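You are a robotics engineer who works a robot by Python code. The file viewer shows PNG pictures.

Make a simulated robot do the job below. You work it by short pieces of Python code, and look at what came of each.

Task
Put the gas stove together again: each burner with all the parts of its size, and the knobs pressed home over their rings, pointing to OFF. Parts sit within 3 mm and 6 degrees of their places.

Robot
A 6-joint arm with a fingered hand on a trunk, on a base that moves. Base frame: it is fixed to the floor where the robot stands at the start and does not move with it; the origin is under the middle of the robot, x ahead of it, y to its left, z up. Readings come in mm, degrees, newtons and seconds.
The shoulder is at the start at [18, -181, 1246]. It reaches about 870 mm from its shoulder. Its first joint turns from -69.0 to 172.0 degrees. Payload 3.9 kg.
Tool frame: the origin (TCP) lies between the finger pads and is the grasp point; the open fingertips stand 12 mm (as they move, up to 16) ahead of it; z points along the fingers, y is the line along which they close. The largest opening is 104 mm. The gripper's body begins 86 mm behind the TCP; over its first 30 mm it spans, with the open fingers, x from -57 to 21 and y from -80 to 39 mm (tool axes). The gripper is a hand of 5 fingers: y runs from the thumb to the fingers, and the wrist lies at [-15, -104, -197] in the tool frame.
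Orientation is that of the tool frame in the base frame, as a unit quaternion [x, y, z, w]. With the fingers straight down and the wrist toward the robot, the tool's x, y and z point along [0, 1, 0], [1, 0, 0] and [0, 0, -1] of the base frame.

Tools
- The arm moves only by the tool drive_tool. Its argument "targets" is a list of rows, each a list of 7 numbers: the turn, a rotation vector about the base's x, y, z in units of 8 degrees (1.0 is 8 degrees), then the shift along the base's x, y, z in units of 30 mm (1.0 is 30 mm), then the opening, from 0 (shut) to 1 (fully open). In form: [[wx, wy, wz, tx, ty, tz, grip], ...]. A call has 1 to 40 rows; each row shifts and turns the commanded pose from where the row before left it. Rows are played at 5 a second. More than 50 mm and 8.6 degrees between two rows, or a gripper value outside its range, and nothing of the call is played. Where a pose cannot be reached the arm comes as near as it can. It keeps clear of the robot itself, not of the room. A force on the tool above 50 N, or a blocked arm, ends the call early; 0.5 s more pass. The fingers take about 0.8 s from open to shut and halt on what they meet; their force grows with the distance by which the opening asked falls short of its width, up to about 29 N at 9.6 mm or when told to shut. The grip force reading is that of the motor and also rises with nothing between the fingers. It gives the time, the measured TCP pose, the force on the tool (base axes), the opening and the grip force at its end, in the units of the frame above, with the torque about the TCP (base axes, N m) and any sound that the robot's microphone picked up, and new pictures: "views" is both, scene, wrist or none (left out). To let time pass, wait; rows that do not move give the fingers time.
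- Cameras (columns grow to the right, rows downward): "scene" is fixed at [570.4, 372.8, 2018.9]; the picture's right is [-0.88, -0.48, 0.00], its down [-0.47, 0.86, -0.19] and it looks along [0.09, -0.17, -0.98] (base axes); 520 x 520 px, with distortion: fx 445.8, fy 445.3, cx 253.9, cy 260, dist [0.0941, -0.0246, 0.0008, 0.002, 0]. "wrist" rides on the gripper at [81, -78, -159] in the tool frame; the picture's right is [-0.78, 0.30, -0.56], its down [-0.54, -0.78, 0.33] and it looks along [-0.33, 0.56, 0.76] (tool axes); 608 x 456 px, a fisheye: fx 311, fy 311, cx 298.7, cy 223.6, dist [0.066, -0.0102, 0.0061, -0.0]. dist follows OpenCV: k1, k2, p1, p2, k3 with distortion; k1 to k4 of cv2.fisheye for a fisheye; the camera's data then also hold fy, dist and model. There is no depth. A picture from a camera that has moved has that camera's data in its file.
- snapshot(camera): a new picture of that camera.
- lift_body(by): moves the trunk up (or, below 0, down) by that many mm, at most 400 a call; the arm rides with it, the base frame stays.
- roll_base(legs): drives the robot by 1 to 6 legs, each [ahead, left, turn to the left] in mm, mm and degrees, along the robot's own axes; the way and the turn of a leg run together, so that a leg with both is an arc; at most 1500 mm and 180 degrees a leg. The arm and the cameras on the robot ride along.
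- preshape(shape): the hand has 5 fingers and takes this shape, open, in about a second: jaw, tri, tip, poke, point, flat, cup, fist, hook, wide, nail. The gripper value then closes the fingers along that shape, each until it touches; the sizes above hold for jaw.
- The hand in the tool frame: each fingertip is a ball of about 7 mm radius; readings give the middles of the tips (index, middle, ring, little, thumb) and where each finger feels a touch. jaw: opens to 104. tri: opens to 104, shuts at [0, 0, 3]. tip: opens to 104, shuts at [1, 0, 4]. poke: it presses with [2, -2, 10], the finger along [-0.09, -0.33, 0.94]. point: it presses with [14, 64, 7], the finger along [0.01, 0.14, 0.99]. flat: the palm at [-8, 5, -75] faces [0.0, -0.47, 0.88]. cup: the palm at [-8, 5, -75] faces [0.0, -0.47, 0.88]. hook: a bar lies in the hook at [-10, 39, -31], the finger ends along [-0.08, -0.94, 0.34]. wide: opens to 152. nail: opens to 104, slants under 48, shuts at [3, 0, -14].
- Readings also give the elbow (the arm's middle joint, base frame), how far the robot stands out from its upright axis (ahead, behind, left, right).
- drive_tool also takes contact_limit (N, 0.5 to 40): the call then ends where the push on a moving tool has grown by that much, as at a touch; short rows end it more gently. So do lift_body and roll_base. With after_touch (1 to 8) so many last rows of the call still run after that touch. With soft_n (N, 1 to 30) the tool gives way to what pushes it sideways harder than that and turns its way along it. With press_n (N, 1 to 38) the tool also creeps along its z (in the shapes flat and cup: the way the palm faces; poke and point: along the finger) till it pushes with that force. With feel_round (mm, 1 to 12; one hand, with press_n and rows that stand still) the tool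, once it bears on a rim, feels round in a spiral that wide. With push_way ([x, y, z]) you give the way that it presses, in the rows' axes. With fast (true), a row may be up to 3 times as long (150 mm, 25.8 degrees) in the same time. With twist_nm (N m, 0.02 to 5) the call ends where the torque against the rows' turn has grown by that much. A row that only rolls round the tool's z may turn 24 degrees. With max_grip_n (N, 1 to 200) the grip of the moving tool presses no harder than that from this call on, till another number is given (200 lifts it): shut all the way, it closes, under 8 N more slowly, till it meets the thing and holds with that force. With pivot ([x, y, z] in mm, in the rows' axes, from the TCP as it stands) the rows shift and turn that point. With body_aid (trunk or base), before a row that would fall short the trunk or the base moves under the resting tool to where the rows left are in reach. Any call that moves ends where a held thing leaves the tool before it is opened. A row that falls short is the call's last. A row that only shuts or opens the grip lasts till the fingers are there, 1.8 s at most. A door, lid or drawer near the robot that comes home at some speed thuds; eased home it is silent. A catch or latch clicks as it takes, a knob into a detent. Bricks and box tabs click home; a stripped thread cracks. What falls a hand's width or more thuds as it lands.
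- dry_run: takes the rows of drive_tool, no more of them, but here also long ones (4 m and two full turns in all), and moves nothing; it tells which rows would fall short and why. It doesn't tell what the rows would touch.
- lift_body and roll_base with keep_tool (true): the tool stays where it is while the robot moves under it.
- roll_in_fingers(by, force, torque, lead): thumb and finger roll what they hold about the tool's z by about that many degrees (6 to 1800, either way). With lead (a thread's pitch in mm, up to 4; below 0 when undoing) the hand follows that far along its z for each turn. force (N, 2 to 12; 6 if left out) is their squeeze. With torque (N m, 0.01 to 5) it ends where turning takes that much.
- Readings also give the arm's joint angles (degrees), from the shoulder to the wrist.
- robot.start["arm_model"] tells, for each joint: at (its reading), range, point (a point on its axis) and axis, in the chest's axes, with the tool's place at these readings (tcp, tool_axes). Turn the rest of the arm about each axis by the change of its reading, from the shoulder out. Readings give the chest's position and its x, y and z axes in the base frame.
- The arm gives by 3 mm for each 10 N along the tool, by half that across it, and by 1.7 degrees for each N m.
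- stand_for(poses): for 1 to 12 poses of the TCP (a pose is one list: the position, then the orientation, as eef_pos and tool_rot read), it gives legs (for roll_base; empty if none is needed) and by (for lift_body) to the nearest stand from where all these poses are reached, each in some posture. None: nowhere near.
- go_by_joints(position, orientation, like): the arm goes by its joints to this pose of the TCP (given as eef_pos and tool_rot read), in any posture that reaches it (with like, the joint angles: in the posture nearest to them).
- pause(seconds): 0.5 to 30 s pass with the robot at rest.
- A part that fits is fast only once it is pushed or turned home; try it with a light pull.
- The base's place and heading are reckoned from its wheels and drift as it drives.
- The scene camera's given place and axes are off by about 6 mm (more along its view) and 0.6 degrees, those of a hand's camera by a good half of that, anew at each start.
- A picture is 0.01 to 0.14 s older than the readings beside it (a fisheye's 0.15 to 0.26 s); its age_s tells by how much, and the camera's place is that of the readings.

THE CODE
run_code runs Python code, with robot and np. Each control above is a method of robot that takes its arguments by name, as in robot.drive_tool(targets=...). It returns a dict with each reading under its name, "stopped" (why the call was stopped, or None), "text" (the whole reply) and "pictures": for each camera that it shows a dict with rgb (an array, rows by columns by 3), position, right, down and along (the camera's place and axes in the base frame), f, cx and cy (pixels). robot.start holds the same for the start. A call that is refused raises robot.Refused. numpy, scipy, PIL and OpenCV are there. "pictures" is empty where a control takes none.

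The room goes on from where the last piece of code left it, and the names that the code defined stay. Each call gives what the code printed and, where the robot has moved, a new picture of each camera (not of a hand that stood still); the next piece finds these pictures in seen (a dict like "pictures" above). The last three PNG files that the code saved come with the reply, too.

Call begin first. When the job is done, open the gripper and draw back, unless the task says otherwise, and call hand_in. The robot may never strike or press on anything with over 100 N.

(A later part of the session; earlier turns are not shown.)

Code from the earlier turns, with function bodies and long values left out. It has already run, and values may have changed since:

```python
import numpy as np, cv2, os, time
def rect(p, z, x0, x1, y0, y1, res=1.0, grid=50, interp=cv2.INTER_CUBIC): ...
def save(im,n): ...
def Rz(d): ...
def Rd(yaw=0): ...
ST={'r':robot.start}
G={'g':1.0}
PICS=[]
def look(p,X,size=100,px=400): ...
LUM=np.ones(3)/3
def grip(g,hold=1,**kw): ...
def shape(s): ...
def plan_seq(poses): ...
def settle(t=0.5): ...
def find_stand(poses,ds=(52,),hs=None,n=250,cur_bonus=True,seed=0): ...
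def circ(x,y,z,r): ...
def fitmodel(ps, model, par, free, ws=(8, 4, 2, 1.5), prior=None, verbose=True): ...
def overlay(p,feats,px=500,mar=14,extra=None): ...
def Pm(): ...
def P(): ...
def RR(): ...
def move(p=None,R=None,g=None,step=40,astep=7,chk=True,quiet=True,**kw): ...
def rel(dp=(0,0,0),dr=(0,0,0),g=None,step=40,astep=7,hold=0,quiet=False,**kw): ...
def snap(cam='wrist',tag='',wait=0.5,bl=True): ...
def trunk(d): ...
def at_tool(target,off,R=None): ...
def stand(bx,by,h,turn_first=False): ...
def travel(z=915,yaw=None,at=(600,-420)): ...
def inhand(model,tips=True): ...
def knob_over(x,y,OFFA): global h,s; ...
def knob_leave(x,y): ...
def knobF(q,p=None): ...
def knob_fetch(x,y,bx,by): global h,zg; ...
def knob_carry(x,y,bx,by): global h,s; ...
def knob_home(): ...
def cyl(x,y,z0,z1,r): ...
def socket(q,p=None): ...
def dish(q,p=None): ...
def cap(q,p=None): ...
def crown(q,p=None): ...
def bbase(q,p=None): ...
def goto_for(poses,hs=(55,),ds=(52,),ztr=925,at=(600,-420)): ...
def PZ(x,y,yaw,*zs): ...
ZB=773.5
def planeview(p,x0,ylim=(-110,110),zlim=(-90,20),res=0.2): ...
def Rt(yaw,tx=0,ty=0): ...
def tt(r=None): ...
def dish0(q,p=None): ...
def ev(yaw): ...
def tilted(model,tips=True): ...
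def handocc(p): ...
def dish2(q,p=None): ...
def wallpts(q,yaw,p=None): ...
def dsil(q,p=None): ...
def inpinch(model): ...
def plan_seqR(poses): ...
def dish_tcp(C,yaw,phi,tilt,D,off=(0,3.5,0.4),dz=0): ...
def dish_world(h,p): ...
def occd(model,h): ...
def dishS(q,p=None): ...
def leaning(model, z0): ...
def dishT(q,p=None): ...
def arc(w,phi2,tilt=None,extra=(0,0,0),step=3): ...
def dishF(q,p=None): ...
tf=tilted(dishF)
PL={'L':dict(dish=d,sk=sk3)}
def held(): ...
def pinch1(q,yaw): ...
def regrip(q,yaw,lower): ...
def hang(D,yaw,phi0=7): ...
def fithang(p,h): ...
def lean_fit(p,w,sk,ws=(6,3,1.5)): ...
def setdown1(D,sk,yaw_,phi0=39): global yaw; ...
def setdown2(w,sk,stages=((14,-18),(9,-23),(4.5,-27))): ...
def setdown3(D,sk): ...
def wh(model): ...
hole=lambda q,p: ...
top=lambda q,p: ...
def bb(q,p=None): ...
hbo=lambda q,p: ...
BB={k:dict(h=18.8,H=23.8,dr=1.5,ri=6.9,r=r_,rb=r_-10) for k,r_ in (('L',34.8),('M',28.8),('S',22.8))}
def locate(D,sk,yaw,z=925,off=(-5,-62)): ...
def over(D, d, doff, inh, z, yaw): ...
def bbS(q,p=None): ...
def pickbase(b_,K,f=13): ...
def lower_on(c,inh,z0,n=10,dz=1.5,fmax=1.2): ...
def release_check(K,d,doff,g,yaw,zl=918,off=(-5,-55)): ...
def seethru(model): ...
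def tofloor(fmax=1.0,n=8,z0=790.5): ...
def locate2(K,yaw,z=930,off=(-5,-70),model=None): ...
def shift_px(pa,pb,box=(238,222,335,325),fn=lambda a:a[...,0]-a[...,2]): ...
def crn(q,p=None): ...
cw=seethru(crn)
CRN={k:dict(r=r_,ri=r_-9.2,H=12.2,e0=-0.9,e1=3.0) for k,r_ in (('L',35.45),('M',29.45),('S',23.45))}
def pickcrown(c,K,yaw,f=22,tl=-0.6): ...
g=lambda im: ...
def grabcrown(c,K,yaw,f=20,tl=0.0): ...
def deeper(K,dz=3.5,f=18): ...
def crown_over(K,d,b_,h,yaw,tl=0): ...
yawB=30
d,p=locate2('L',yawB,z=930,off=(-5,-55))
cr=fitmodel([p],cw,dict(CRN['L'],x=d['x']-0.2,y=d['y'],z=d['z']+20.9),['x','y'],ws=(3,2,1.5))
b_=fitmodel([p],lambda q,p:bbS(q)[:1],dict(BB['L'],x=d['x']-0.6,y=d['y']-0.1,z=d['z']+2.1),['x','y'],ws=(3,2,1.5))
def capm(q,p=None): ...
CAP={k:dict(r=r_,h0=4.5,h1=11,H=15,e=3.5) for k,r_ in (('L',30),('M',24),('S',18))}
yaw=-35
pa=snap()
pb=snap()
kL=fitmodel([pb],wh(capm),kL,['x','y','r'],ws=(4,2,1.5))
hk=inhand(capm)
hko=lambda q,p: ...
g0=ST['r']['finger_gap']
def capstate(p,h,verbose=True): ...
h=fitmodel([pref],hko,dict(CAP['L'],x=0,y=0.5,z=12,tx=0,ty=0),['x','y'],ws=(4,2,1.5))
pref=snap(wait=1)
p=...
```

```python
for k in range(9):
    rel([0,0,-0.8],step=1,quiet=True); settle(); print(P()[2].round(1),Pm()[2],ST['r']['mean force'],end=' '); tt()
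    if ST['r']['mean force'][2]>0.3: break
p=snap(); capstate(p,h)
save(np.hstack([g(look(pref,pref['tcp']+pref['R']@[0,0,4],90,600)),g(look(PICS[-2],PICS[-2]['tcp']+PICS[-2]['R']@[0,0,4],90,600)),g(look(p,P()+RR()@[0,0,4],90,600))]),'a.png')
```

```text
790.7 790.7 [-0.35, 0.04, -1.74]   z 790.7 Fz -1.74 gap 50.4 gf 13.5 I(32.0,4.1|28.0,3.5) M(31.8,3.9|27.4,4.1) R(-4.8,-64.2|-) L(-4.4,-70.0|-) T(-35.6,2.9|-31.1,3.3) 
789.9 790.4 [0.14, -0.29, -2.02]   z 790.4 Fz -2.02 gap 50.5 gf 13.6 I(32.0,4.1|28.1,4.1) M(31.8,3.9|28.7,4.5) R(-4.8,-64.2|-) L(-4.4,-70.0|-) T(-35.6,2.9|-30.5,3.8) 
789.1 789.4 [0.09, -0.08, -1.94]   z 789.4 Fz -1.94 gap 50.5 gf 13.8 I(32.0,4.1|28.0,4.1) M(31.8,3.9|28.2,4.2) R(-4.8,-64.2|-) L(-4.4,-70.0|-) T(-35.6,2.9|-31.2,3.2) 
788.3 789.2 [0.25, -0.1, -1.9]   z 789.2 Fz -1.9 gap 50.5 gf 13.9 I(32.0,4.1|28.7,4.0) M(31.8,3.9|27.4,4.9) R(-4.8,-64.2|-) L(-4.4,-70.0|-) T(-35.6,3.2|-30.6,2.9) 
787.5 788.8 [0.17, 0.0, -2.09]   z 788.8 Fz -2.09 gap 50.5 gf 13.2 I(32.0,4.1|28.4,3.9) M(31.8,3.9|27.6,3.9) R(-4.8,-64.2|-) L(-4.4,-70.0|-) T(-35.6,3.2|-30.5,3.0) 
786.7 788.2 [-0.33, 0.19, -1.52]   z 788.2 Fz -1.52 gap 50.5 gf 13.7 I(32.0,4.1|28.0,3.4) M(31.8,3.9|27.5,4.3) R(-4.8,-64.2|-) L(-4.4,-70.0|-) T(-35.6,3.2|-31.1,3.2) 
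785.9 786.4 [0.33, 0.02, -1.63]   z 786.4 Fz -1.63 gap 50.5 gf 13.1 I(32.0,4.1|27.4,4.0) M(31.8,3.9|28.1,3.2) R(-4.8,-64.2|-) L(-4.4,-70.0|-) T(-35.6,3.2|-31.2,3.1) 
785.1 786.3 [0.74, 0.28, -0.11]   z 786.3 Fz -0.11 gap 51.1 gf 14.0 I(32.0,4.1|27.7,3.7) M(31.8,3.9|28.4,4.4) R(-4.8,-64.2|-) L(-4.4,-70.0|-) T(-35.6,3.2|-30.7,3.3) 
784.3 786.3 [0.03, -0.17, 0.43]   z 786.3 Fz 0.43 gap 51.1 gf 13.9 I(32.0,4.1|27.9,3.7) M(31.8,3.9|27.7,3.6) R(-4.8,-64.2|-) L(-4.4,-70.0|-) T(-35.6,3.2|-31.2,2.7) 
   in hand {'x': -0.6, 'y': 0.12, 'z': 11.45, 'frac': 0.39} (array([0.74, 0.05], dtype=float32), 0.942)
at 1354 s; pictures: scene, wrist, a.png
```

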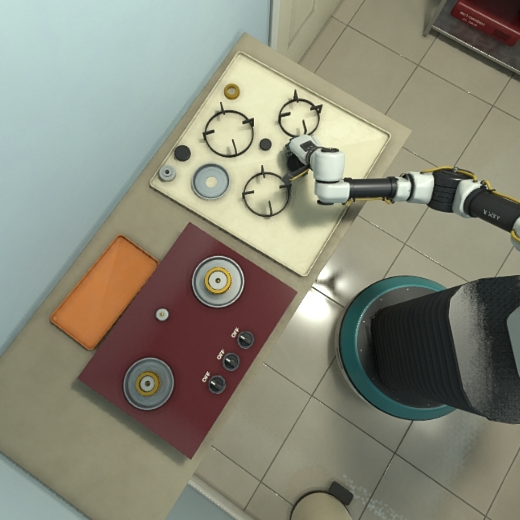

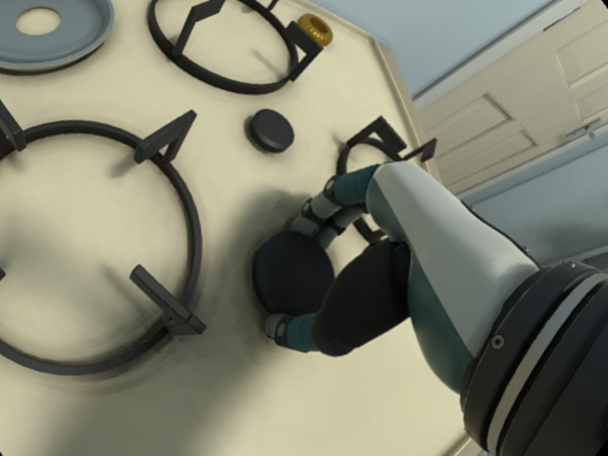

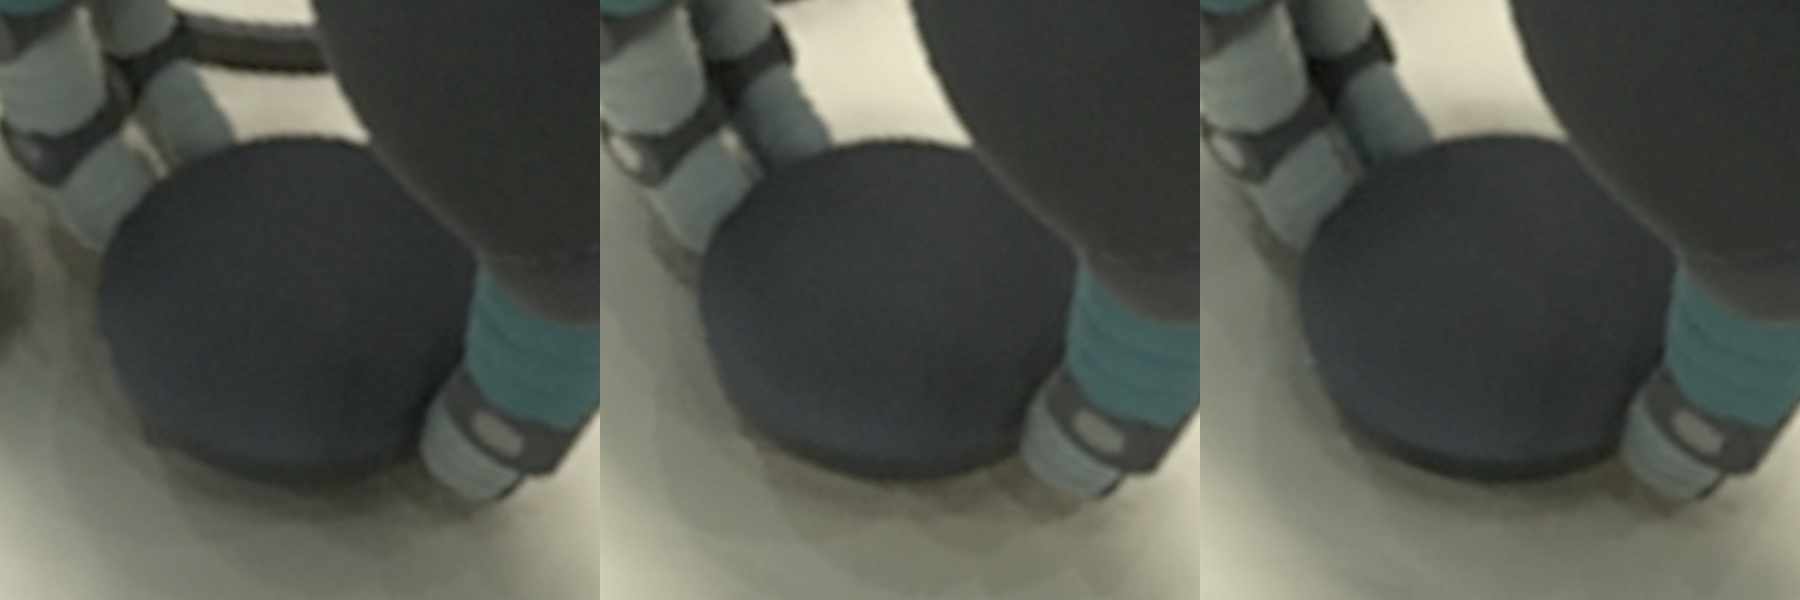

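```python
def cap_over(K,h,yaw,do):
    d=PL[K]['dish']; R=Rd(yaw); off=lambda h:[h['x'],h['y'],12]
    for k in range(3):
        move(at_tool([d['x']-do[0],d['y']-do[1],887],off(h),R),R,step=6 if k==0 else 3); p=snap()
        h=fitmodel([p],hko,dict(h,z=12),['x','y'],ws=(3,2,1.5))
        d=fitmodel([p],tf,d,['x','y','z'],ws=(5,3,1.5))
        e_=np.array([d['x']-do[0],d['y']-do[1],0])-(P()+RR()@off(h)); print('off',e_[:2].round(2))
        if np.hypot(*e_[:2])<0.7: break
    save(overlay(p,hk(h,p)+tf(d,p),px=700,mar=15),'a.png'); return d,h
seq=[([705,-120,845],Rd(-25)),([700,40,880],Rd(0)),([712,170,915],Rd(20)),([722.6,298.7,912],Rd(30))]
assert plan_seqR(seq)
rel([0,0,8],step=2,quiet=True)
for p_,R_ in seq:
    move(p_,R_,step=12,astep=3); tt(); assert held()
yaw=30; do=np.array([0.4,0.1])
d,h=cap_over('L',dict(h,x=-0.5,y=0.2),yaw,do)
lower_on(np.array([d['x'],d['y']])-do,(h['x'],h['y']),897,n=8,dz=1.3,fmax=0.8)
p=snap(); save(g(look(p,P()+[0,0,-12],110,700)),'b.png')
```

```text
[ 705 -120  845] True (31, 67, 111) [  7.  50.   0.  98.  17. -84.  67.]
[700  40 880] True (25, 73, 106) [ 26.  27.   0.  99.   6. -90.  34.]
[712 170 915] True (25, 113, 95) [ 42.  11.   0.  87.   2. -89.  12.]
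[723. 299. 912.] True (22, 104, 97) [ 55.  -1.   0.  63.  -4. -77.   6.]
  z 844.2 Fz -1.3 gap 51.1 gf 14.0 I(32.0,4.1|28.1,3.7) M(31.8,3.9|28.1,4.2) R(-4.8,-64.2|-) L(-4.4,-70.0|-) T(-35.6,3.2|-30.8,3.1) 
  z 878.7 Fz -0.8 gap 51.1 gf 14.2 I(32.0,4.1|28.3,3.6) M(31.8,3.9|27.1,4.9) R(-4.8,-64.2|-) L(-4.4,-70.0|-) T(-35.6,3.2|-31.3,3.8) 
  z 915.0 Fz -1.8 gap 50.8 gf 13.7 I(32.0,4.1|29.1,3.4) M(31.8,3.9|27.4,4.9) R(-4.8,-64.2|-) L(-4.4,-70.0|-) T(-35.6,3.2|-30.9,2.3) 
  z 912.1 Fz -1.3 gap 50.8 gf 13.9 I(32.0,4.1|28.0,4.5) M(31.8,3.9|28.3,4.0) R(-4.8,-64.2|-) L(-4.4,-70.0|-) T(-35.6,3.2|-31.6,2.9) 
{'x': 0.18, 'y': 2.31, 'frac': 0.09, 'rms': 0.43}
{'x': 724.7, 'y': 300.02, 'z': 849.61, 'frac': 0.7, 'rms': 0.16}
off [0.31 0.3 ]
[722.4 298.6 895.7] [722.7 297.9 896. ] [-0.14, 0.04, -1.83]
[722.4 298.6 894.4] [721.9 298.3 894.4] [0.22, 0.24, -1.6]
[722.4 298.6 893.1] [722.7 297.9 894.5] [-0.53, 0.37, -0.07]
[722.4 298.6 891.8] [722.6 298.  894.5] [-0.15, -0.01, 1.55]
  z 894.5 Fz 1.55 gap 50.8 gf 12.9 I(32.0,4.2|28.3,4.4) M(31.8,3.9|28.5,6.2) R(-4.8,-64.2|-) L(-4.4,-70.0|-) T(-35.6,3.2|-31.0,2.9)
at 1371 s; pictures: scene, wrist, a.png, b.png
```

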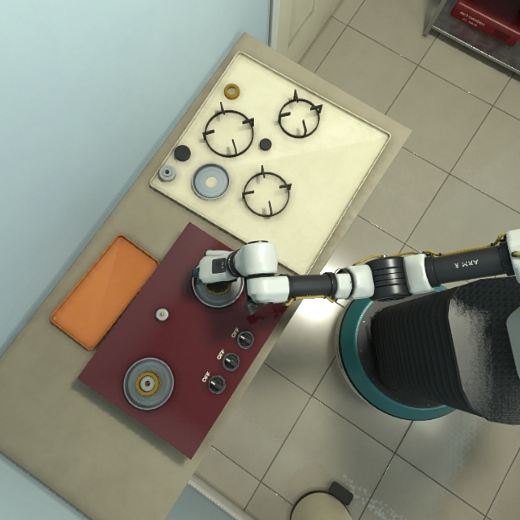

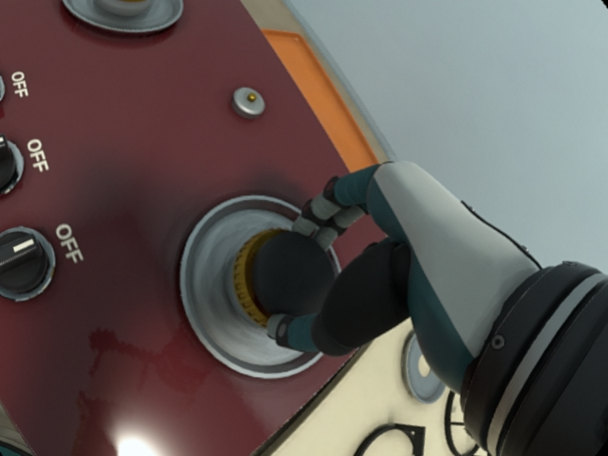

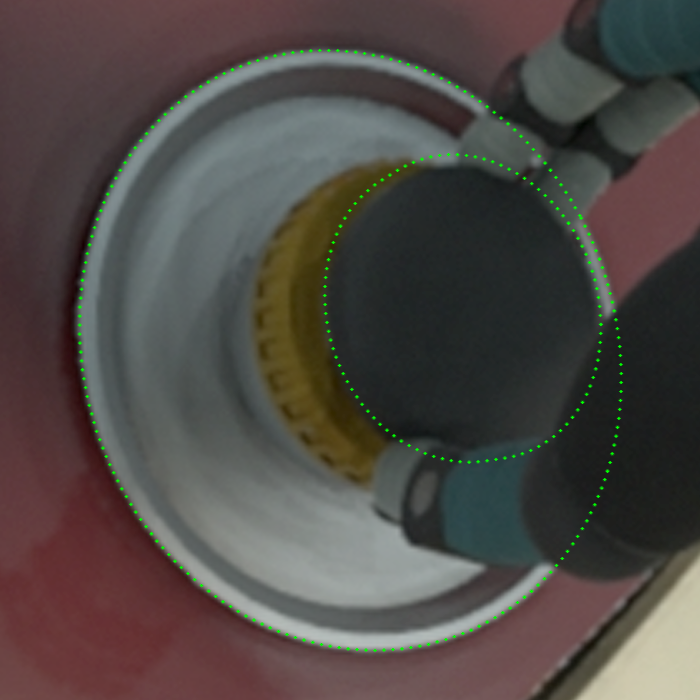

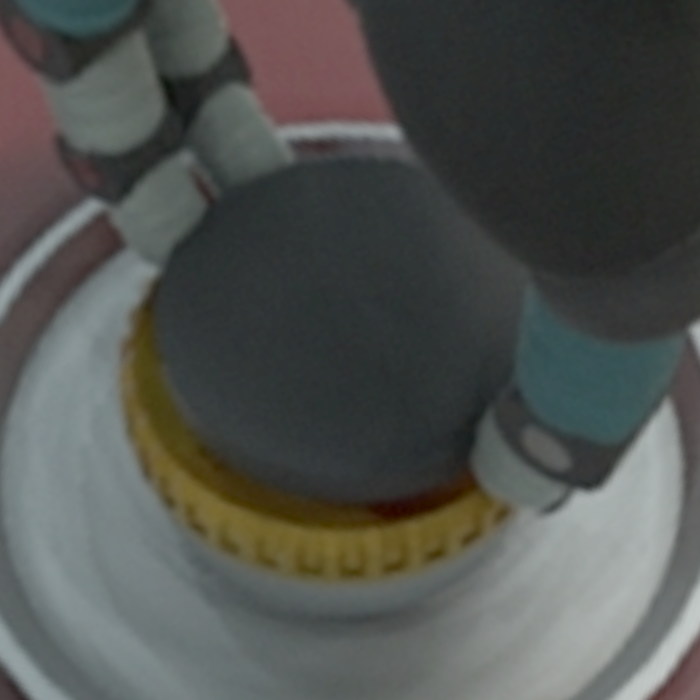

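```python
rel([0,0,4],step=2,quiet=True); p=snap()
def capm(q,p=None):
    x,y,z=q['x'],q['y'],q['z']
    return [dict(c=[np.vstack([cyl(x,y,z+q['h0'],z+q['h1'],q['r']),circ(x,y,z+q['H'],q['r']-q['e'])])],pol=np.array([0.9,0.5,-0.4]),thr=2.5)]
hk=inhand(capm)
def crownout(q,p=None): return [crn(q)[0]]
def both(p,h,cr):
    h=fitmodel([p],hko,dict(h,z=12),['x','y'],ws=(3,2,1.5))
    occ=hk(h,p)[0]['c']+handocc(p)
    cr=fitmodel([p],lambda q,p:[dict(f,occ=occ) for f in crownout(q)],cr,['x','y'],ws=(3,2,1.5),prior=dict(x=2,y=2))
    return h,cr
h,cr=both(p,dict(h,x=-0.5,y=0.2),dict(PL['L']['crown'],x=724,y=299.8))
d=fitmodel([p],tf,d,['x','y','z'],ws=(3,1.5))
print('cap',(P()+RR()@[h['x'],h['y'],12]).round(2),'target by dish',np.array([d['x'],d['y']])-do)
save(overlay(p,hk(h,p)+crownout(cr)+tf(d,p),px=900,mar=10),'a.png')
```

```text
{'x': -0.68, 'y': 0.25, 'frac': 0.18, 'rms': 0.36}
{'x': 724.07, 'y': 298.58, 'frac': 0.41, 'rms': 0.35}
{'x': 724.4, 'y': 299.2, 'z': 849.6, 'frac': 0.69, 'rms': 0.16}
cap [722.58 298.31 885.33] target by dish [724.  299.1]
at 1373 s; pictures: scene, wrist, a.png
```

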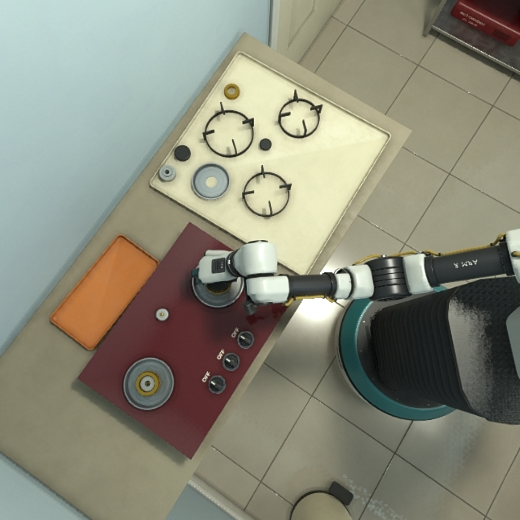

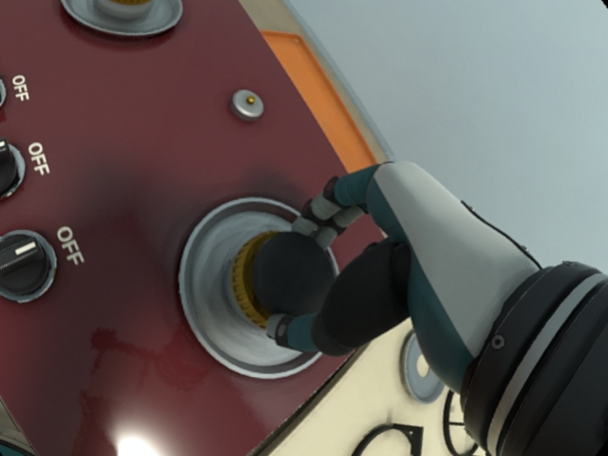

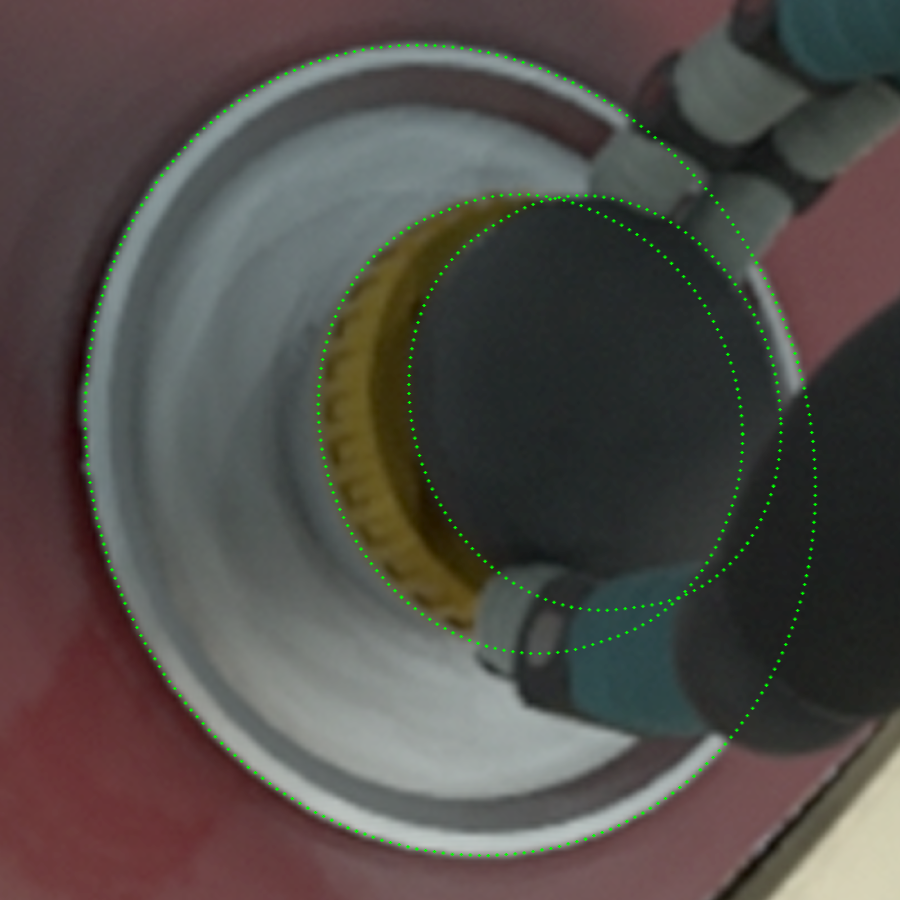

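```python
def cap_release(K,d,do,yaw,h):
    g1=G['g']
    for dg in (3,6,9): grip(g1+dg/104+0.005,hold=2)
    tt(); grip(g1+22/104,hold=1)
    rel([0,0,8],step=4,quiet=True); rel([0,0,25],step=10,quiet=True)
    C=np.array([d['x']-do[0],d['y']-do[1],0])
    move(C+[0,0,935]+Rz(yaw)@[-5,-45,0],step=15); p=snap()
    d=fitmodel([p],tf,d,['x','y','z'],ws=(4,2,1.5))
    k=fitmodel([p],wh(capm),dict(CAP[K],x=d['x']-do[0],y=d['y']-do[1],z=d['z']+28.6),['x','y'],ws=(4,2,1.5))
    occ=capm(k)[0]['c']+handocc(p)
    cr=fitmodel([p],lambda q,p:[dict(f,occ=occ) for f in crownout(q)],dict(CRN[K],x=d['x']-do[0],y=d['y']-do[1],z=d['z']+20.9),['x','y'],ws=(3,2,1.5))
    a=overlay(p,tf(d,p)+capm(k)+crownout(cr),px=750,mar=15)
    save(np.hstack([a,g(look(p,C+[0,0,880],100,750))]),'a.png')
    PL[K].update(dish=d,crown=cr,cap=k); return d
rel([1.5,0.6,0],step=2,quiet=True); settle()
lower_on((P()+RR()@[h['x'],h['y'],12])[:2],(h['x'],h['y']),896,n=7,dz=1.0,fmax=0.8)
d=cap_release('L',d,do,yaw,h)
```

```text
[723.5 299.4 895. ] [724.4 298.8 894.3] [-0.09, -0.11, -1.45]
[723.5 299.4 894. ] [724.  298.6 893.9] [0.46, 0.24, 0.01]
[723.5 299.4 893. ] [723.4 298.1 892.5] [0.25, 0.23, 2.71]
  z 892.5 Fz 2.71 gap 50.9 gf 14.1 I(31.7,3.8|28.0,3.6) M(31.3,3.0|27.5,7.0) R(-4.8,-64.2|-) L(-4.4,-70.0|-) T(-35.6,2.8|-31.3,2.8) 
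t 1380.0 p [723.4, 298.5, 892.8] e [ 0.2 -0.3 29.7] F [-0.6, -0.2, -0.2] gap 51.5 gf 10.0  {'mean force': [-0.05, -0.33, 0.41], 'touch': [[6.2, 28.4, 4.0], [-7.0, 28.1, 5.6], None, None, [1.0, -30.3, 3.2]]}
t 1381.0 p [723.4, 298.5, 892.5] e [ 0.2 -0.1 29.7] F [-0.6, 0.7, -0.1] gap 54.5 gf 7.8  {'mean force': [-0.55, -0.06, 0.46], 'touch': [[7.1, 27.0, 4.0], [-6.2, 29.3, 8.4], None, None, [-0.4, -30.8, 4.2]]}
t 1381.6 p [723.6, 298.4, 892.6] e [ 0.2 -0.1 29.7] F [0.4, -0.8, -0.5] gap 56.6 gf 0.0  {'mean force': [0.55, 0.39, -0.33], 'touch': [[7.9, 28.4, 4.4], None, None, None, None]}
  z 892.6 Fz -0.33 gap 56.6 gf 0.0 I(33.5,4.0|28.4,4.4) M(33.6,3.6|-) R(-7.7,-57.3|-) L(-7.3,-62.4|-) T(-37.5,2.3|-) 
t 1382.5 p [723.5, 298.4, 892.6] e [ 0.2 -0.1 29.7] F [-0.5, 0.3, 0.6] gap 69.8 gf 0.1  {'mean force': [0.1, 0.2, -0.28]}
{'x': 725.13, 'y': 300.48, 'z': 850.61, 'frac': 1.0, 'rms': 0.12}
{'x': 724.47, 'y': 299.93, 'frac': 0.68, 'rms': 0.37}
{'x': 724.91, 'y': 300.1, 'frac': 0.57, 'rms': 0.41}
at 1386 s; pictures: scene, wrist, a.png
```

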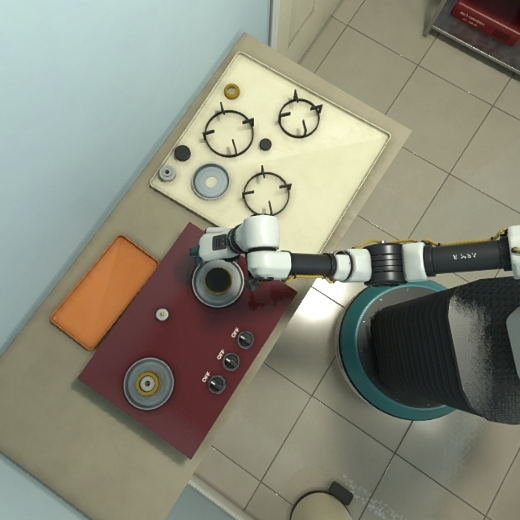

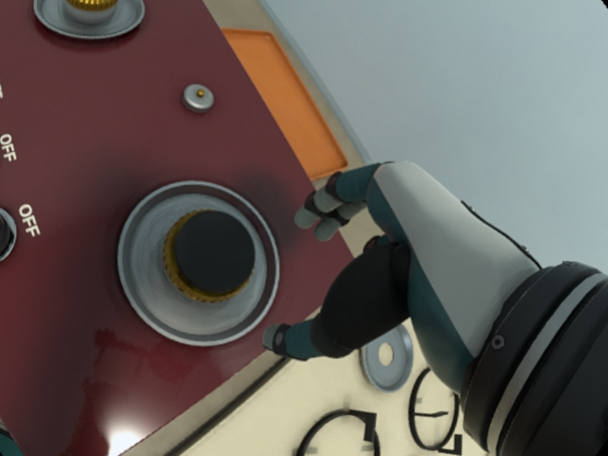

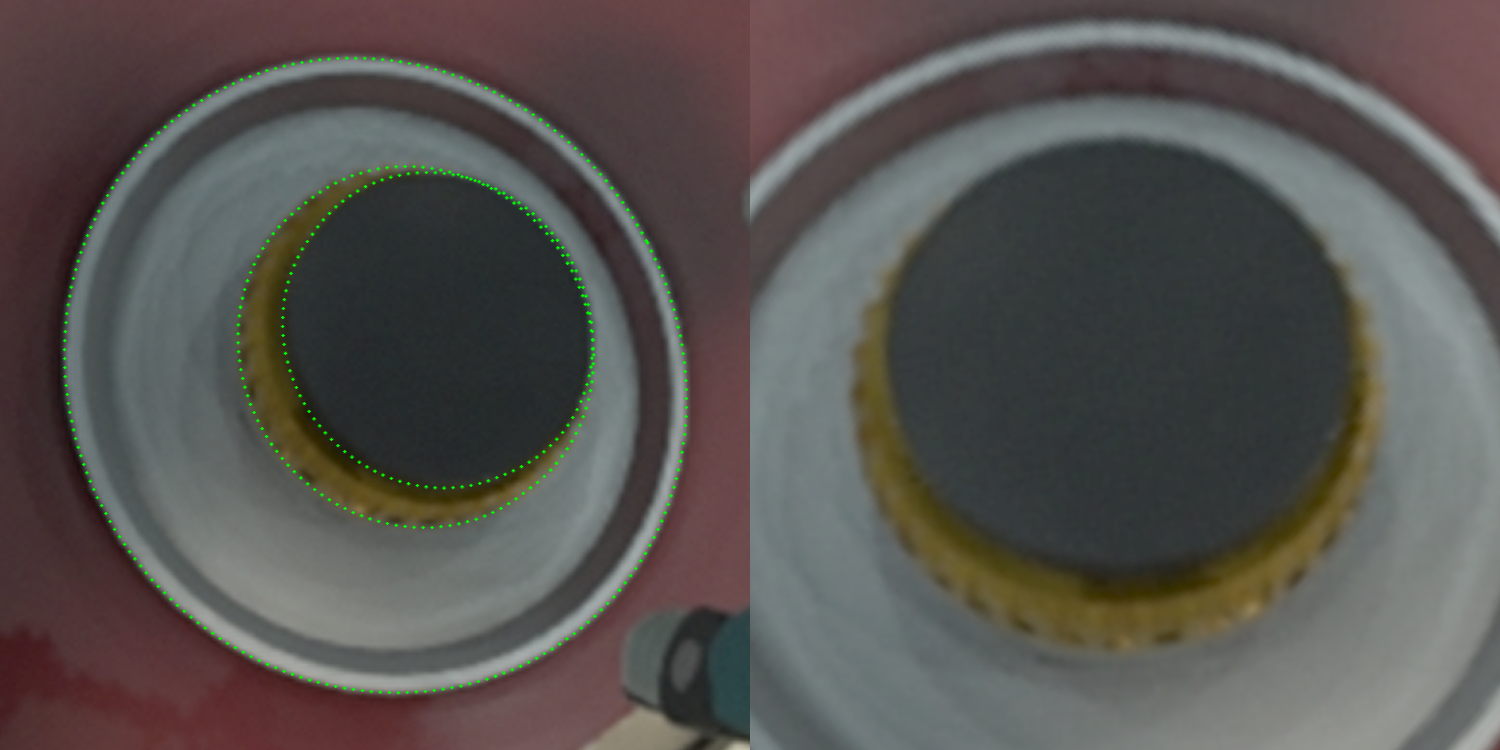

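```python
for y_ in (-40,0,40,65):
    poses=PZ(1022,12,y_,786,850)
    try: print(y_,find_stand(poses,hs=None,ds=(80,110,140),n=150))
    except Exception as e: print(y_,'none')
for y_ in (-40,0,40):
    poses=PZ(1026,89,y_,788,850)
    try: print(y_,find_stand(poses,hs=None,ds=(80,110,140),n=150))
    except Exception as e: print(y_,'none')
```

```text
-40 (array([197., 132.,  41., 140.]), 72)
0 (array([191.,  58.,  40., 140.]), 83)
40 (array([186., -16.,  47., 140.]), 60)
65 (array([ 175., -170.,   44.,  110.]), -50)
-40 (array([202., 207.,  45., 110.]), 68)
0 (array([197., 135.,  40., 140.]), 84)
40 (array([192.,  66.,  47., 140.]), 61)
at 1386 s; pictures: none, as the robot has not moved
```

```python
travel(935,at=(620,-440)); stand(190,60,41,True)
print(P(),RR()[:,1])
move([960,20,900],Rd(10),g=0.58,step=20,astep=6)
trunk(138)
print(plan_seq([([990,-10,860],10),([1020,12,840],20),([1020,12,786],30)]))
move([995,-10,855],Rd(10),step=15,astep=5); pa=snap()
save(np.hstack([rect(pa,ZB+11.5,930,1100,-90,170,res=0.3,grid=20)]),'a.png')
print(ST['r']['elbow'])
```

```text
base [195.4  60.5  41.2] t 1390.8 p [948.6, 133.9, 933.4] e [-0.4 -0.1 36.1] F [0.1, 0.6, -0.5] gap 69.8 gf 0.2  
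[949.1 133.7 932.9] [0.81 0.59 0.  ]
trunk 139 t 1395.4 p [958.1, 20.9, 902.3] e [-0.2 -0.1 10. ] F [0.8, 0.0, 0.2] gap 59.2 gf 0.2  {'mean force': [0.29, -0.03, 0.19]}
[990, -10, 860] 10 True (28, 74, 53) [ 40.  48.   0.  83.  30. -82.  23.]
[1020, 12, 840] 20 True (35, 76, 54) [ 49.  43.   0.  69.  31. -77.   5.]
[1020, 12, 786] 30 True (41, 69, 54) [ 47.  42.   0.  62.  39. -69.  -8.]
True
[617.4, -132.2, 926.7]
at 1397 s; pictures: scene, wrist, a.png
```

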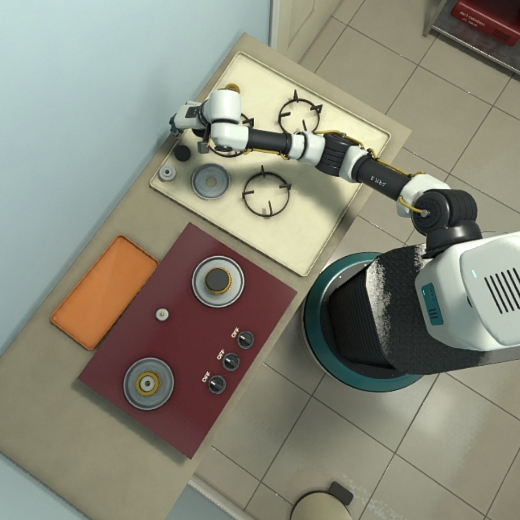

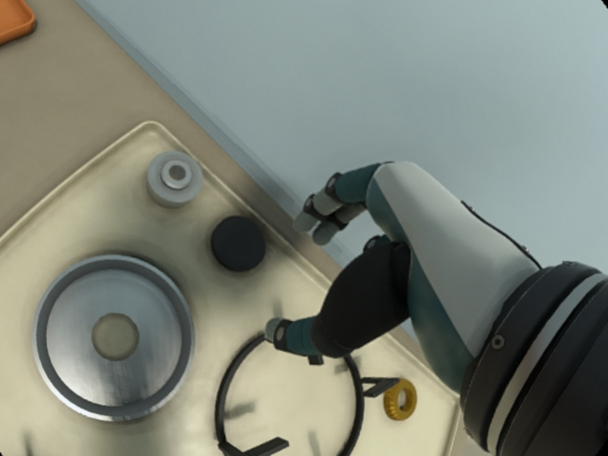

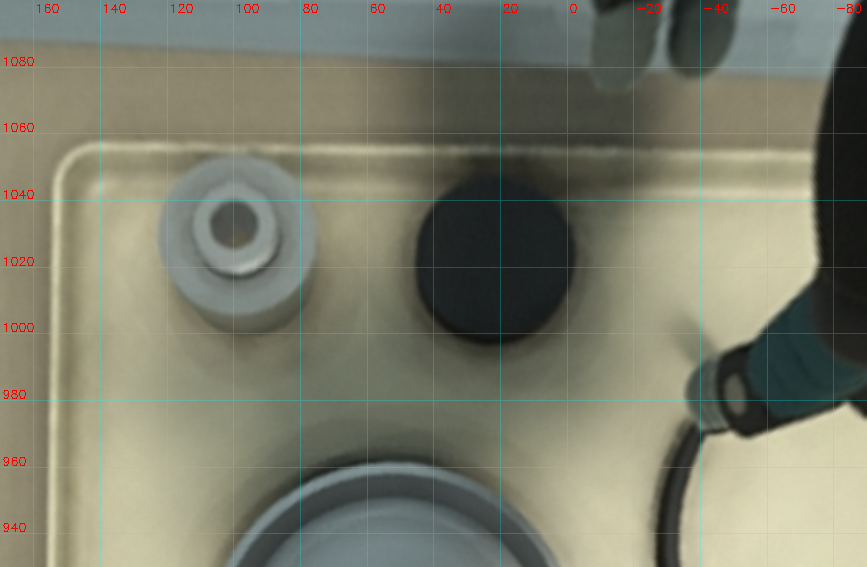

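```python
kM=fitmodel([pa],wh(cap),dict(x=1022.5,y=21.5,z=774,h0=4.5,h1=13,r=24),['x','y'],ws=(6,3,1.5))
bS=fitmodel([pa],wh(bb),dict(BB['S'],x=1026,y=99,z=774),['x','y'],ws=(6,3,1.5))
move([995,30,860],Rt(15,-10),step=15,astep=5)
shape('poke'); print(ST['r']['fingertips'],ST['r']['finger_gap'])
grip(0.0,hold=2,max_grip_n=5); print(ST['r']['fingertips'])
p=snap()
```

```text
{'x': 1023.11, 'y': 21.53, 'frac': 0.84, 'rms': 0.19}
{'x': 1025.04, 'y': 97.45, 'frac': 0.61, 'rms': 0.43}
t 1400.0 p [994.1, 29.7, 860.1] e [  0.4 -10.   14.9] F [0.1, 0.5, 1.1] gap 0.2 gf 0.1  
[[2.6, 4.8, 3.4], [-8.5, -3.0, -42.9], [-25.2, -6.9, -53.0], [-39.4, -9.7, -56.1], [10.0, 0.9, -38.7]] 0.2
t 1400.5 p [994.3, 29.5, 860.0] e [  0.4 -10.   14.9] F [0.3, 0.0, 1.3] gap 0.2 gf 0.0  {'mean force': [0.24, 0.01, -0.38]}
[[1.7, 0.0, 3.4], [-8.6, -3.6, -47.3], [-24.9, -6.7, -55.4], [-36.9, -8.7, -61.1], [5.9, -3.2, -40.9]]
at 1401 s; pictures: scene, wrist
```

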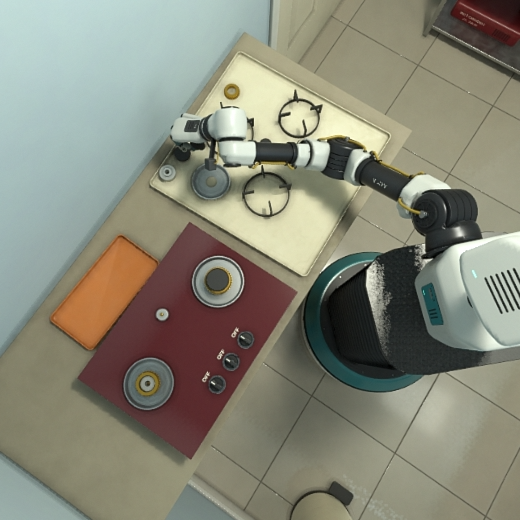

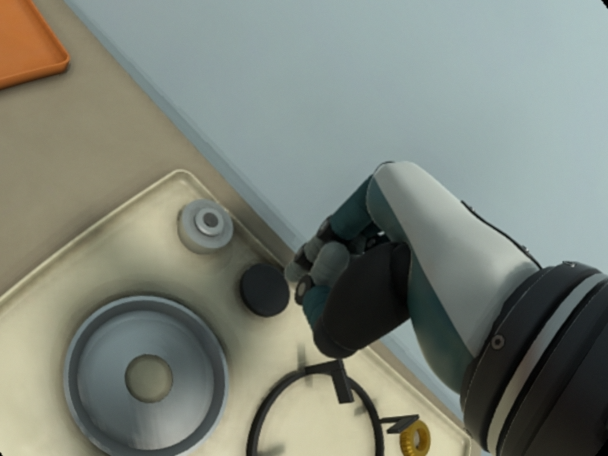

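```python
TIP=np.array([1.7,0,3.4]); Rp=Rt(15,-15)
c=np.array([kM['x'],kM['y'],0]); s0=c+34*ev(56)
seq=[(at_tool(s0+[0,0,820],TIP,Rp),Rp),(at_tool(s0+[0,0,784],TIP,Rp),Rp),(at_tool(s0-27*ev(54)+[0,0,784],TIP,Rp),Rp)]
assert plan_seqR(seq)
move(*seq[0],step=12,astep=4); p=snap()
kM=fitmodel([p],wh(cap),kM,['x','y'],ws=(4,2,1.5)); c=np.array([kM['x'],kM['y'],0]); s0=c+34*ev(56)
r=move(at_tool(s0+[0,0,784.3],TIP,Rp),step=4,contact_limit=4); settle(); tt(); assert not r['stopped'] and not ST['r'].get('touch')
r=rel(-27*ev(54),step=3,contact_limit=5); settle(); tt()
rel(3*ev(54)+[0,0,5],step=4,quiet=True); rel([-5,0,45],step=12,quiet=True); p=snap()
kM=fitmodel([p],wh(cap),dict(kM,x=kM['x']-14,y=kM['y']-19),['x','y'],ws=(12,6,3,1.5))
bS=fitmodel([p],wh(bb),bS,['x','y'],ws=(6,3,1.5))
save(overlay(p,cap(kM)+bb(bS),px=800,mar=40),'a.png')
```

```text
[1042.   48.  823.] True (47, 93, 24) [ 41.  38.   0.  73.  19. -59.  17.]
[1042.   48.  787.] True (60, 97, 14) [ 40.  37.   0.  70.  18. -53.  17.]
[1026.   26.  787.] True (61, 97, 11) [ 33.  41.   0.  77.  21. -54.  21.]
{'x': 1023.57, 'y': 20.38, 'frac': 0.72, 'rms': 0.17}
  z 786.3 Fz 0.14 gap 0.2 gf 0.0 I(0.3,2.8|-) M(-3.6,-47.3|-) R(-6.7,-55.4|-) L(-8.7,-61.1|-) T(-3.2,-40.9|-) 
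t 1408.5 p [1027.5, 24.2, 786.3] e [ -0.  -14.8  15.2] F [0.7, 0.2, -0.4] gap 0.2 gf 0.0  {'touch': [[-2.2, -3.5, 1.9], None, None, None, None]}
  z 786.2 Fz 0.19 gap 0.2 gf 0.0 I(0.3,2.8|-4.0,1.4) M(-3.6,-47.3|-) R(-6.7,-55.4|-) L(-8.7,-61.1|-) T(-3.2,-40.9|-) 
{'x': 1010.04, 'y': 3.57, 'frac': 0.97, 'rms': 0.23}
{'x': 1025.6, 'y': 97.17, 'frac': 0.59, 'rms': 0.47}
at 1411 s; pictures: scene, wrist, a.png
```

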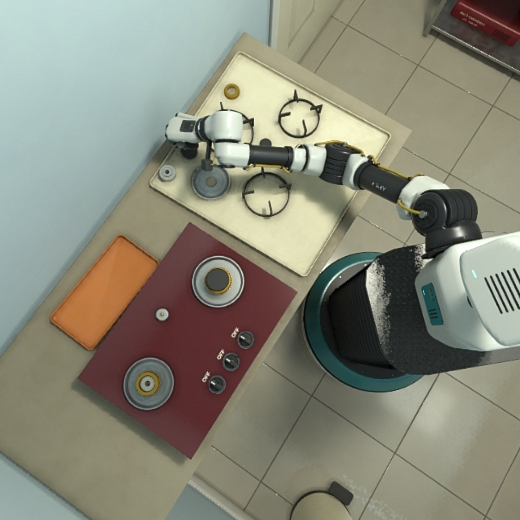

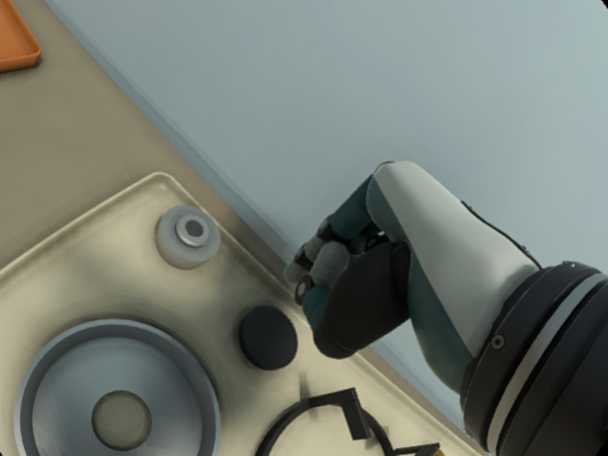

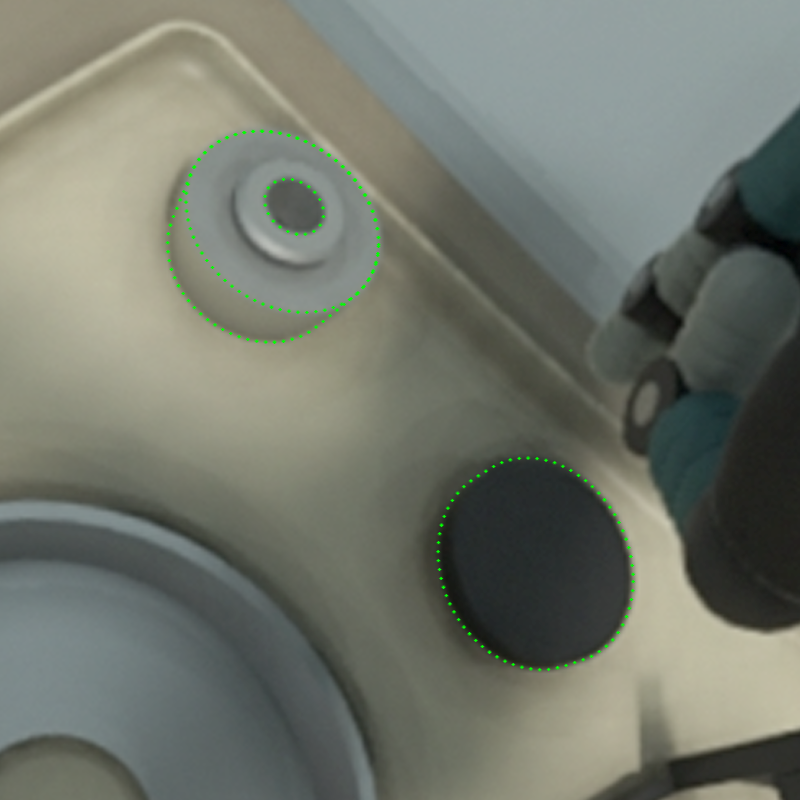

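```python
def poke_push(c,r_,beta,dist,zc=784.3,clear=3):
    s0=np.array([c['x'],c['y'],0])+(r_+7+clear)*ev(beta)
    move(at_tool(s0+[0,0,822],TIP,Rp),Rp,step=12,astep=4)
    r=move(at_tool(s0+[0,0,zc],TIP,Rp),step=4,contact_limit=4); settle(); tt(); assert not r['stopped'] and not ST['r'].get('touch')
    r=rel(-(dist+clear+2)*ev(beta),step=3,contact_limit=5); settle(); tt()
    rel(3*ev(beta)+[0,0,5],step=4,quiet=True); rel([-3,0,42],step=12,quiet=True)
    return dict(c,x=c['x']-dist*np.cos(np.radians(beta)),y=c['y']-dist*np.sin(np.radians(beta)))
TIP=np.array([1.7,0.3,3.2])
kM=poke_push(kM,24,0,7,clear=2)
bS=poke_push(bS,22.3,-55,32,zc=785)
p=snap()
bS=fitmodel([p],wh(bb),bS,['x','y'],ws=(12,6,3,1.5))
move([1000,-15,850],Rd(10),step=15,astep=5); shape('tri'); grip(0.56,hold=1,max_grip_n=200); p2=snap()
kM=fitmodel([p2],wh(capm),dict(CAP['M'],x=kM['x'],y=kM['y'],z=774),['x','y'],ws=(8,5,3,1.5))
save(np.hstack([overlay(p,bb(bS),px=600,mar=50),overlay(p2,capm(kM),px=600,mar=50)]),'a.png')
```

```text
z 787.2 Fz 0.09 gap 0.2 gf 0.2 I(0.3,2.8|-) M(-3.6,-47.3|-) R(-6.7,-55.4|-) L(-8.7,-61.1|-) T(-3.2,-40.9|-) 
t 1416.8 p [1032.6, 1.7, 785.5] e [  0.  -15.1  14.8] F [0.7, 0.2, 0.1] gap 0.2 gf 0.2  {'touch': [[4.6, -4.4, 1.6], None, None, None, None]}
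  z 785.4 Fz 0.22 gap 0.2 gf 0.0 I(0.3,2.8|-4.5,1.7) M(-3.6,-47.3|-) R(-6.7,-55.4|-) L(-8.7,-61.1|-) T(-3.2,-40.9|-) 
  z 786.9 Fz -0.33 gap 0.2 gf 0.1 I(0.3,2.8|-) M(-3.6,-47.3|-) R(-6.7,-55.4|-) L(-8.7,-61.1|-) T(-3.2,-40.9|-) 
t 1426.9 p [1022.6, 98.8, 786.7] e [  0.  -15.1  14.7] F [-0.4, 0.4, -0.2] gap 0.2 gf 0.1  
  z 786.6 Fz 0.0 gap 0.2 gf 0.1 I(0.3,2.8|-) M(-3.6,-47.3|-) R(-6.7,-55.4|-) L(-8.7,-61.1|-) T(-3.2,-40.9|-) 
{'x': 1005.19, 'y': 123.98, 'frac': 0.37, 'rms': 0.53}
t 1432.6 p [999.7, -14.8, 848.0] e [-0.2 -0.3 10.2] F [0.4, -0.3, -0.3] gap 97.9 gf 0.0  
t 1434.1 p [999.7, -14.8, 848.1] e [-0.2 -0.3 10.2] F [0.7, -0.2, 0.4] gap 54.9 gf 0.1  {'mean force': [-0.11, 0.16, -0.14]}
{'x': 1003.54, 'y': 4.95, 'frac': 0.95, 'rms': 0.25}
at 1435 s; pictures: scene, wrist, a.png
```

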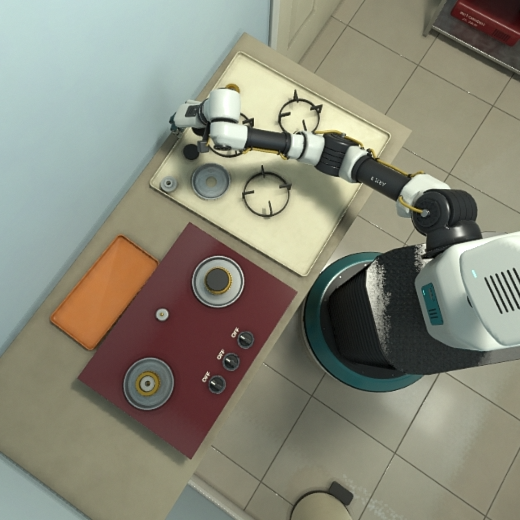

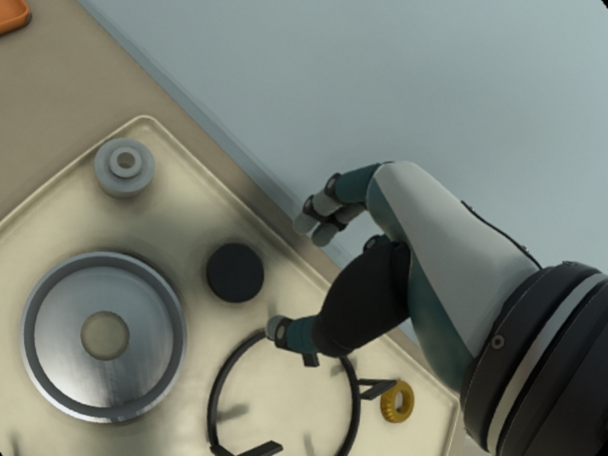

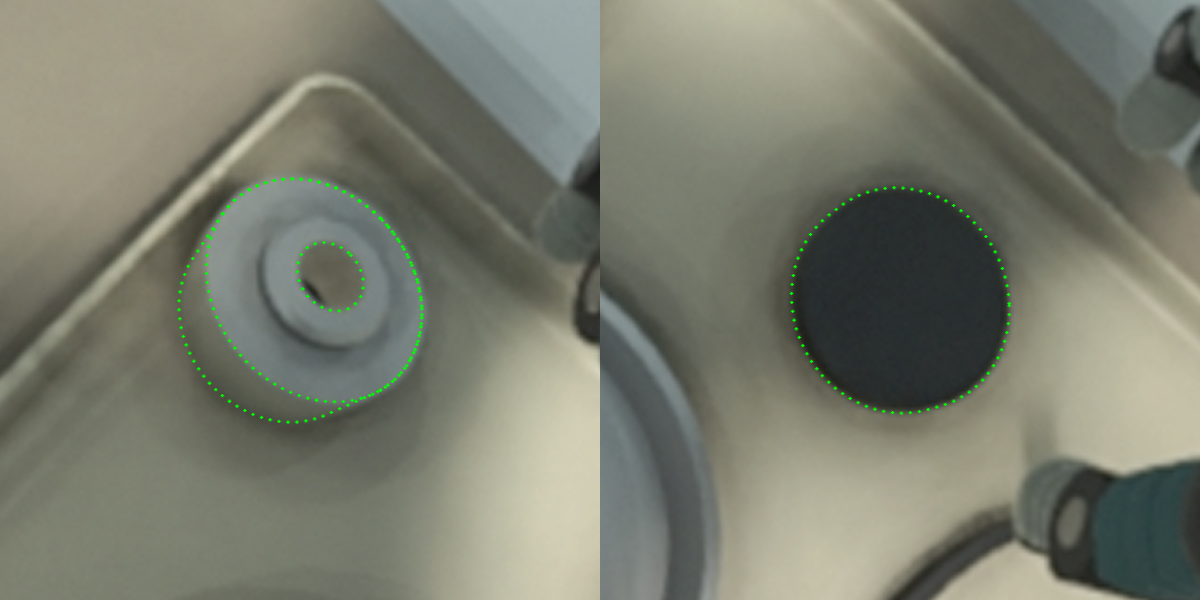

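```python
def grabcap(k,K,yaw,f=13):
    global pref
    move([k['x'],k['y'],830],Rd(yaw),g=(2*k['r']+9)/104,step=15,astep=5); move([k['x'],k['y'],805],step=10); p=snap()
    k=fitmodel([p],wh(capm),k,['x','y'],ws=(4,2,1.5)); a=overlay(p,capm(k),px=500,mar=30)
    r=move([k['x'],k['y'],792],step=3,contact_limit=4); assert not r['stopped']
    F=tofloor(fmax=1.0,z0=789); assert Pm()[2]<789.5
    grip(max(0,(2*k['r']-24)/104),hold=3,max_grip_n=6); gs=[]
    for i in range(2): settle(); gs.append(ST['r']['finger_gap'])
    g0=np.mean(gs); grip((g0-0.35*(f-6)-f/2.9)/104,hold=3,max_grip_n=200); pref=snap(); tt(); assert held()
    h=fitmodel([pref],hko,dict(CAP[K],x=-0.3,y=0.3,z=12,tx=0,ty=0),['x','y'],ws=(4,2,1.5))
    rel([0,0,6.5],step=1.5,quiet=True); pref=snap(wait=0.7); tt(); assert held(); capstate(pref,h)
    rel([0,0,12],step=12,quiet=True); rel([0,0,-12],step=12,quiet=True); p=snap(wait=0.7); tt(); assert held(); capstate(p,h)
    save(np.hstack([a,overlay(pref,hk(h,pref),px=500,mar=20),overlay(p,hk(h,p),px=500,mar=20)]),'a.png'); return h
h=grabcap(kM,'M',8)
```

```text
{'x': 1004.16, 'y': 4.18, 'frac': 0.7, 'rms': 0.29}
  z 788.5 Fz 1.06 gap 56.4 gf 0.0 I(36.7,4.9|-) M(35.8,4.2|46.3,3.1) R(-6.7,-55.4|-) L(-8.2,-62.2|-) T(-37.0,3.2|-) 
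t 1441.7 p [1005.1, 2.9, 788.6] e [0. 0. 8.] F [0.8, -1.0, -0.4] gap 41.6 gf 5.4  {'mean force': [0.05, 0.1, 0.23], 'touch': [[7.8, 23.2, 3.7], [-7.6, 22.4, 4.6], None, None, [1.3, -23.3, 3.5]]}
t 1443.9 p [1005.2, 2.9, 788.7] e [0. 0. 8.] F [0.7, -0.5, 0.4] gap 38.0 gf 11.8  {'mean force': [0.05, -0.03, 0.18], 'touch': [[8.0, 22.7, 4.7], [-7.8, 21.7, 4.1], None, None, [0.8, -23.5, 2.7]]}
  z 788.6 Fz -0.2 gap 38.9 gf 12.9 I(27.0,4.2|23.5,3.8) M(25.9,4.1|21.6,3.4) R(-3.5,-66.3|-) L(-4.7,-71.1|-) T(-29.1,3.5|-24.2,3.3) 
{'x': 1.46, 'y': 0.62, 'frac': 0.37, 'rms': 0.34}
  z 794.9 Fz -0.96 gap 38.6 gf 12.2 I(27.0,4.2|22.1,3.6) M(26.6,3.7|22.9,4.2) R(-3.5,-66.3|-) L(-4.7,-71.1|-) T(-29.1,3.5|-24.2,2.7) 
   in hand {'x': 0.55, 'y': 1.12, 'z': 13.99, 'frac': 0.36} (array([ 0., -0.], dtype=float32), 1.0)
  z 793.5 Fz -1.22 gap 38.9 gf 13.0 I(27.0,4.2|23.2,3.7) M(26.6,3.7|22.2,3.4) R(-3.5,-66.3|-) L(-4.7,-71.1|-) T(-29.1,3.5|-24.0,3.0) 
   in hand {'x': 1.58, 'y': 0.22, 'z': 12.21, 'frac': 0.35} (array([-0.2 , -0.44], dtype=float32), 0.986)
at 1449 s; pictures: scene, wrist, a.png
```

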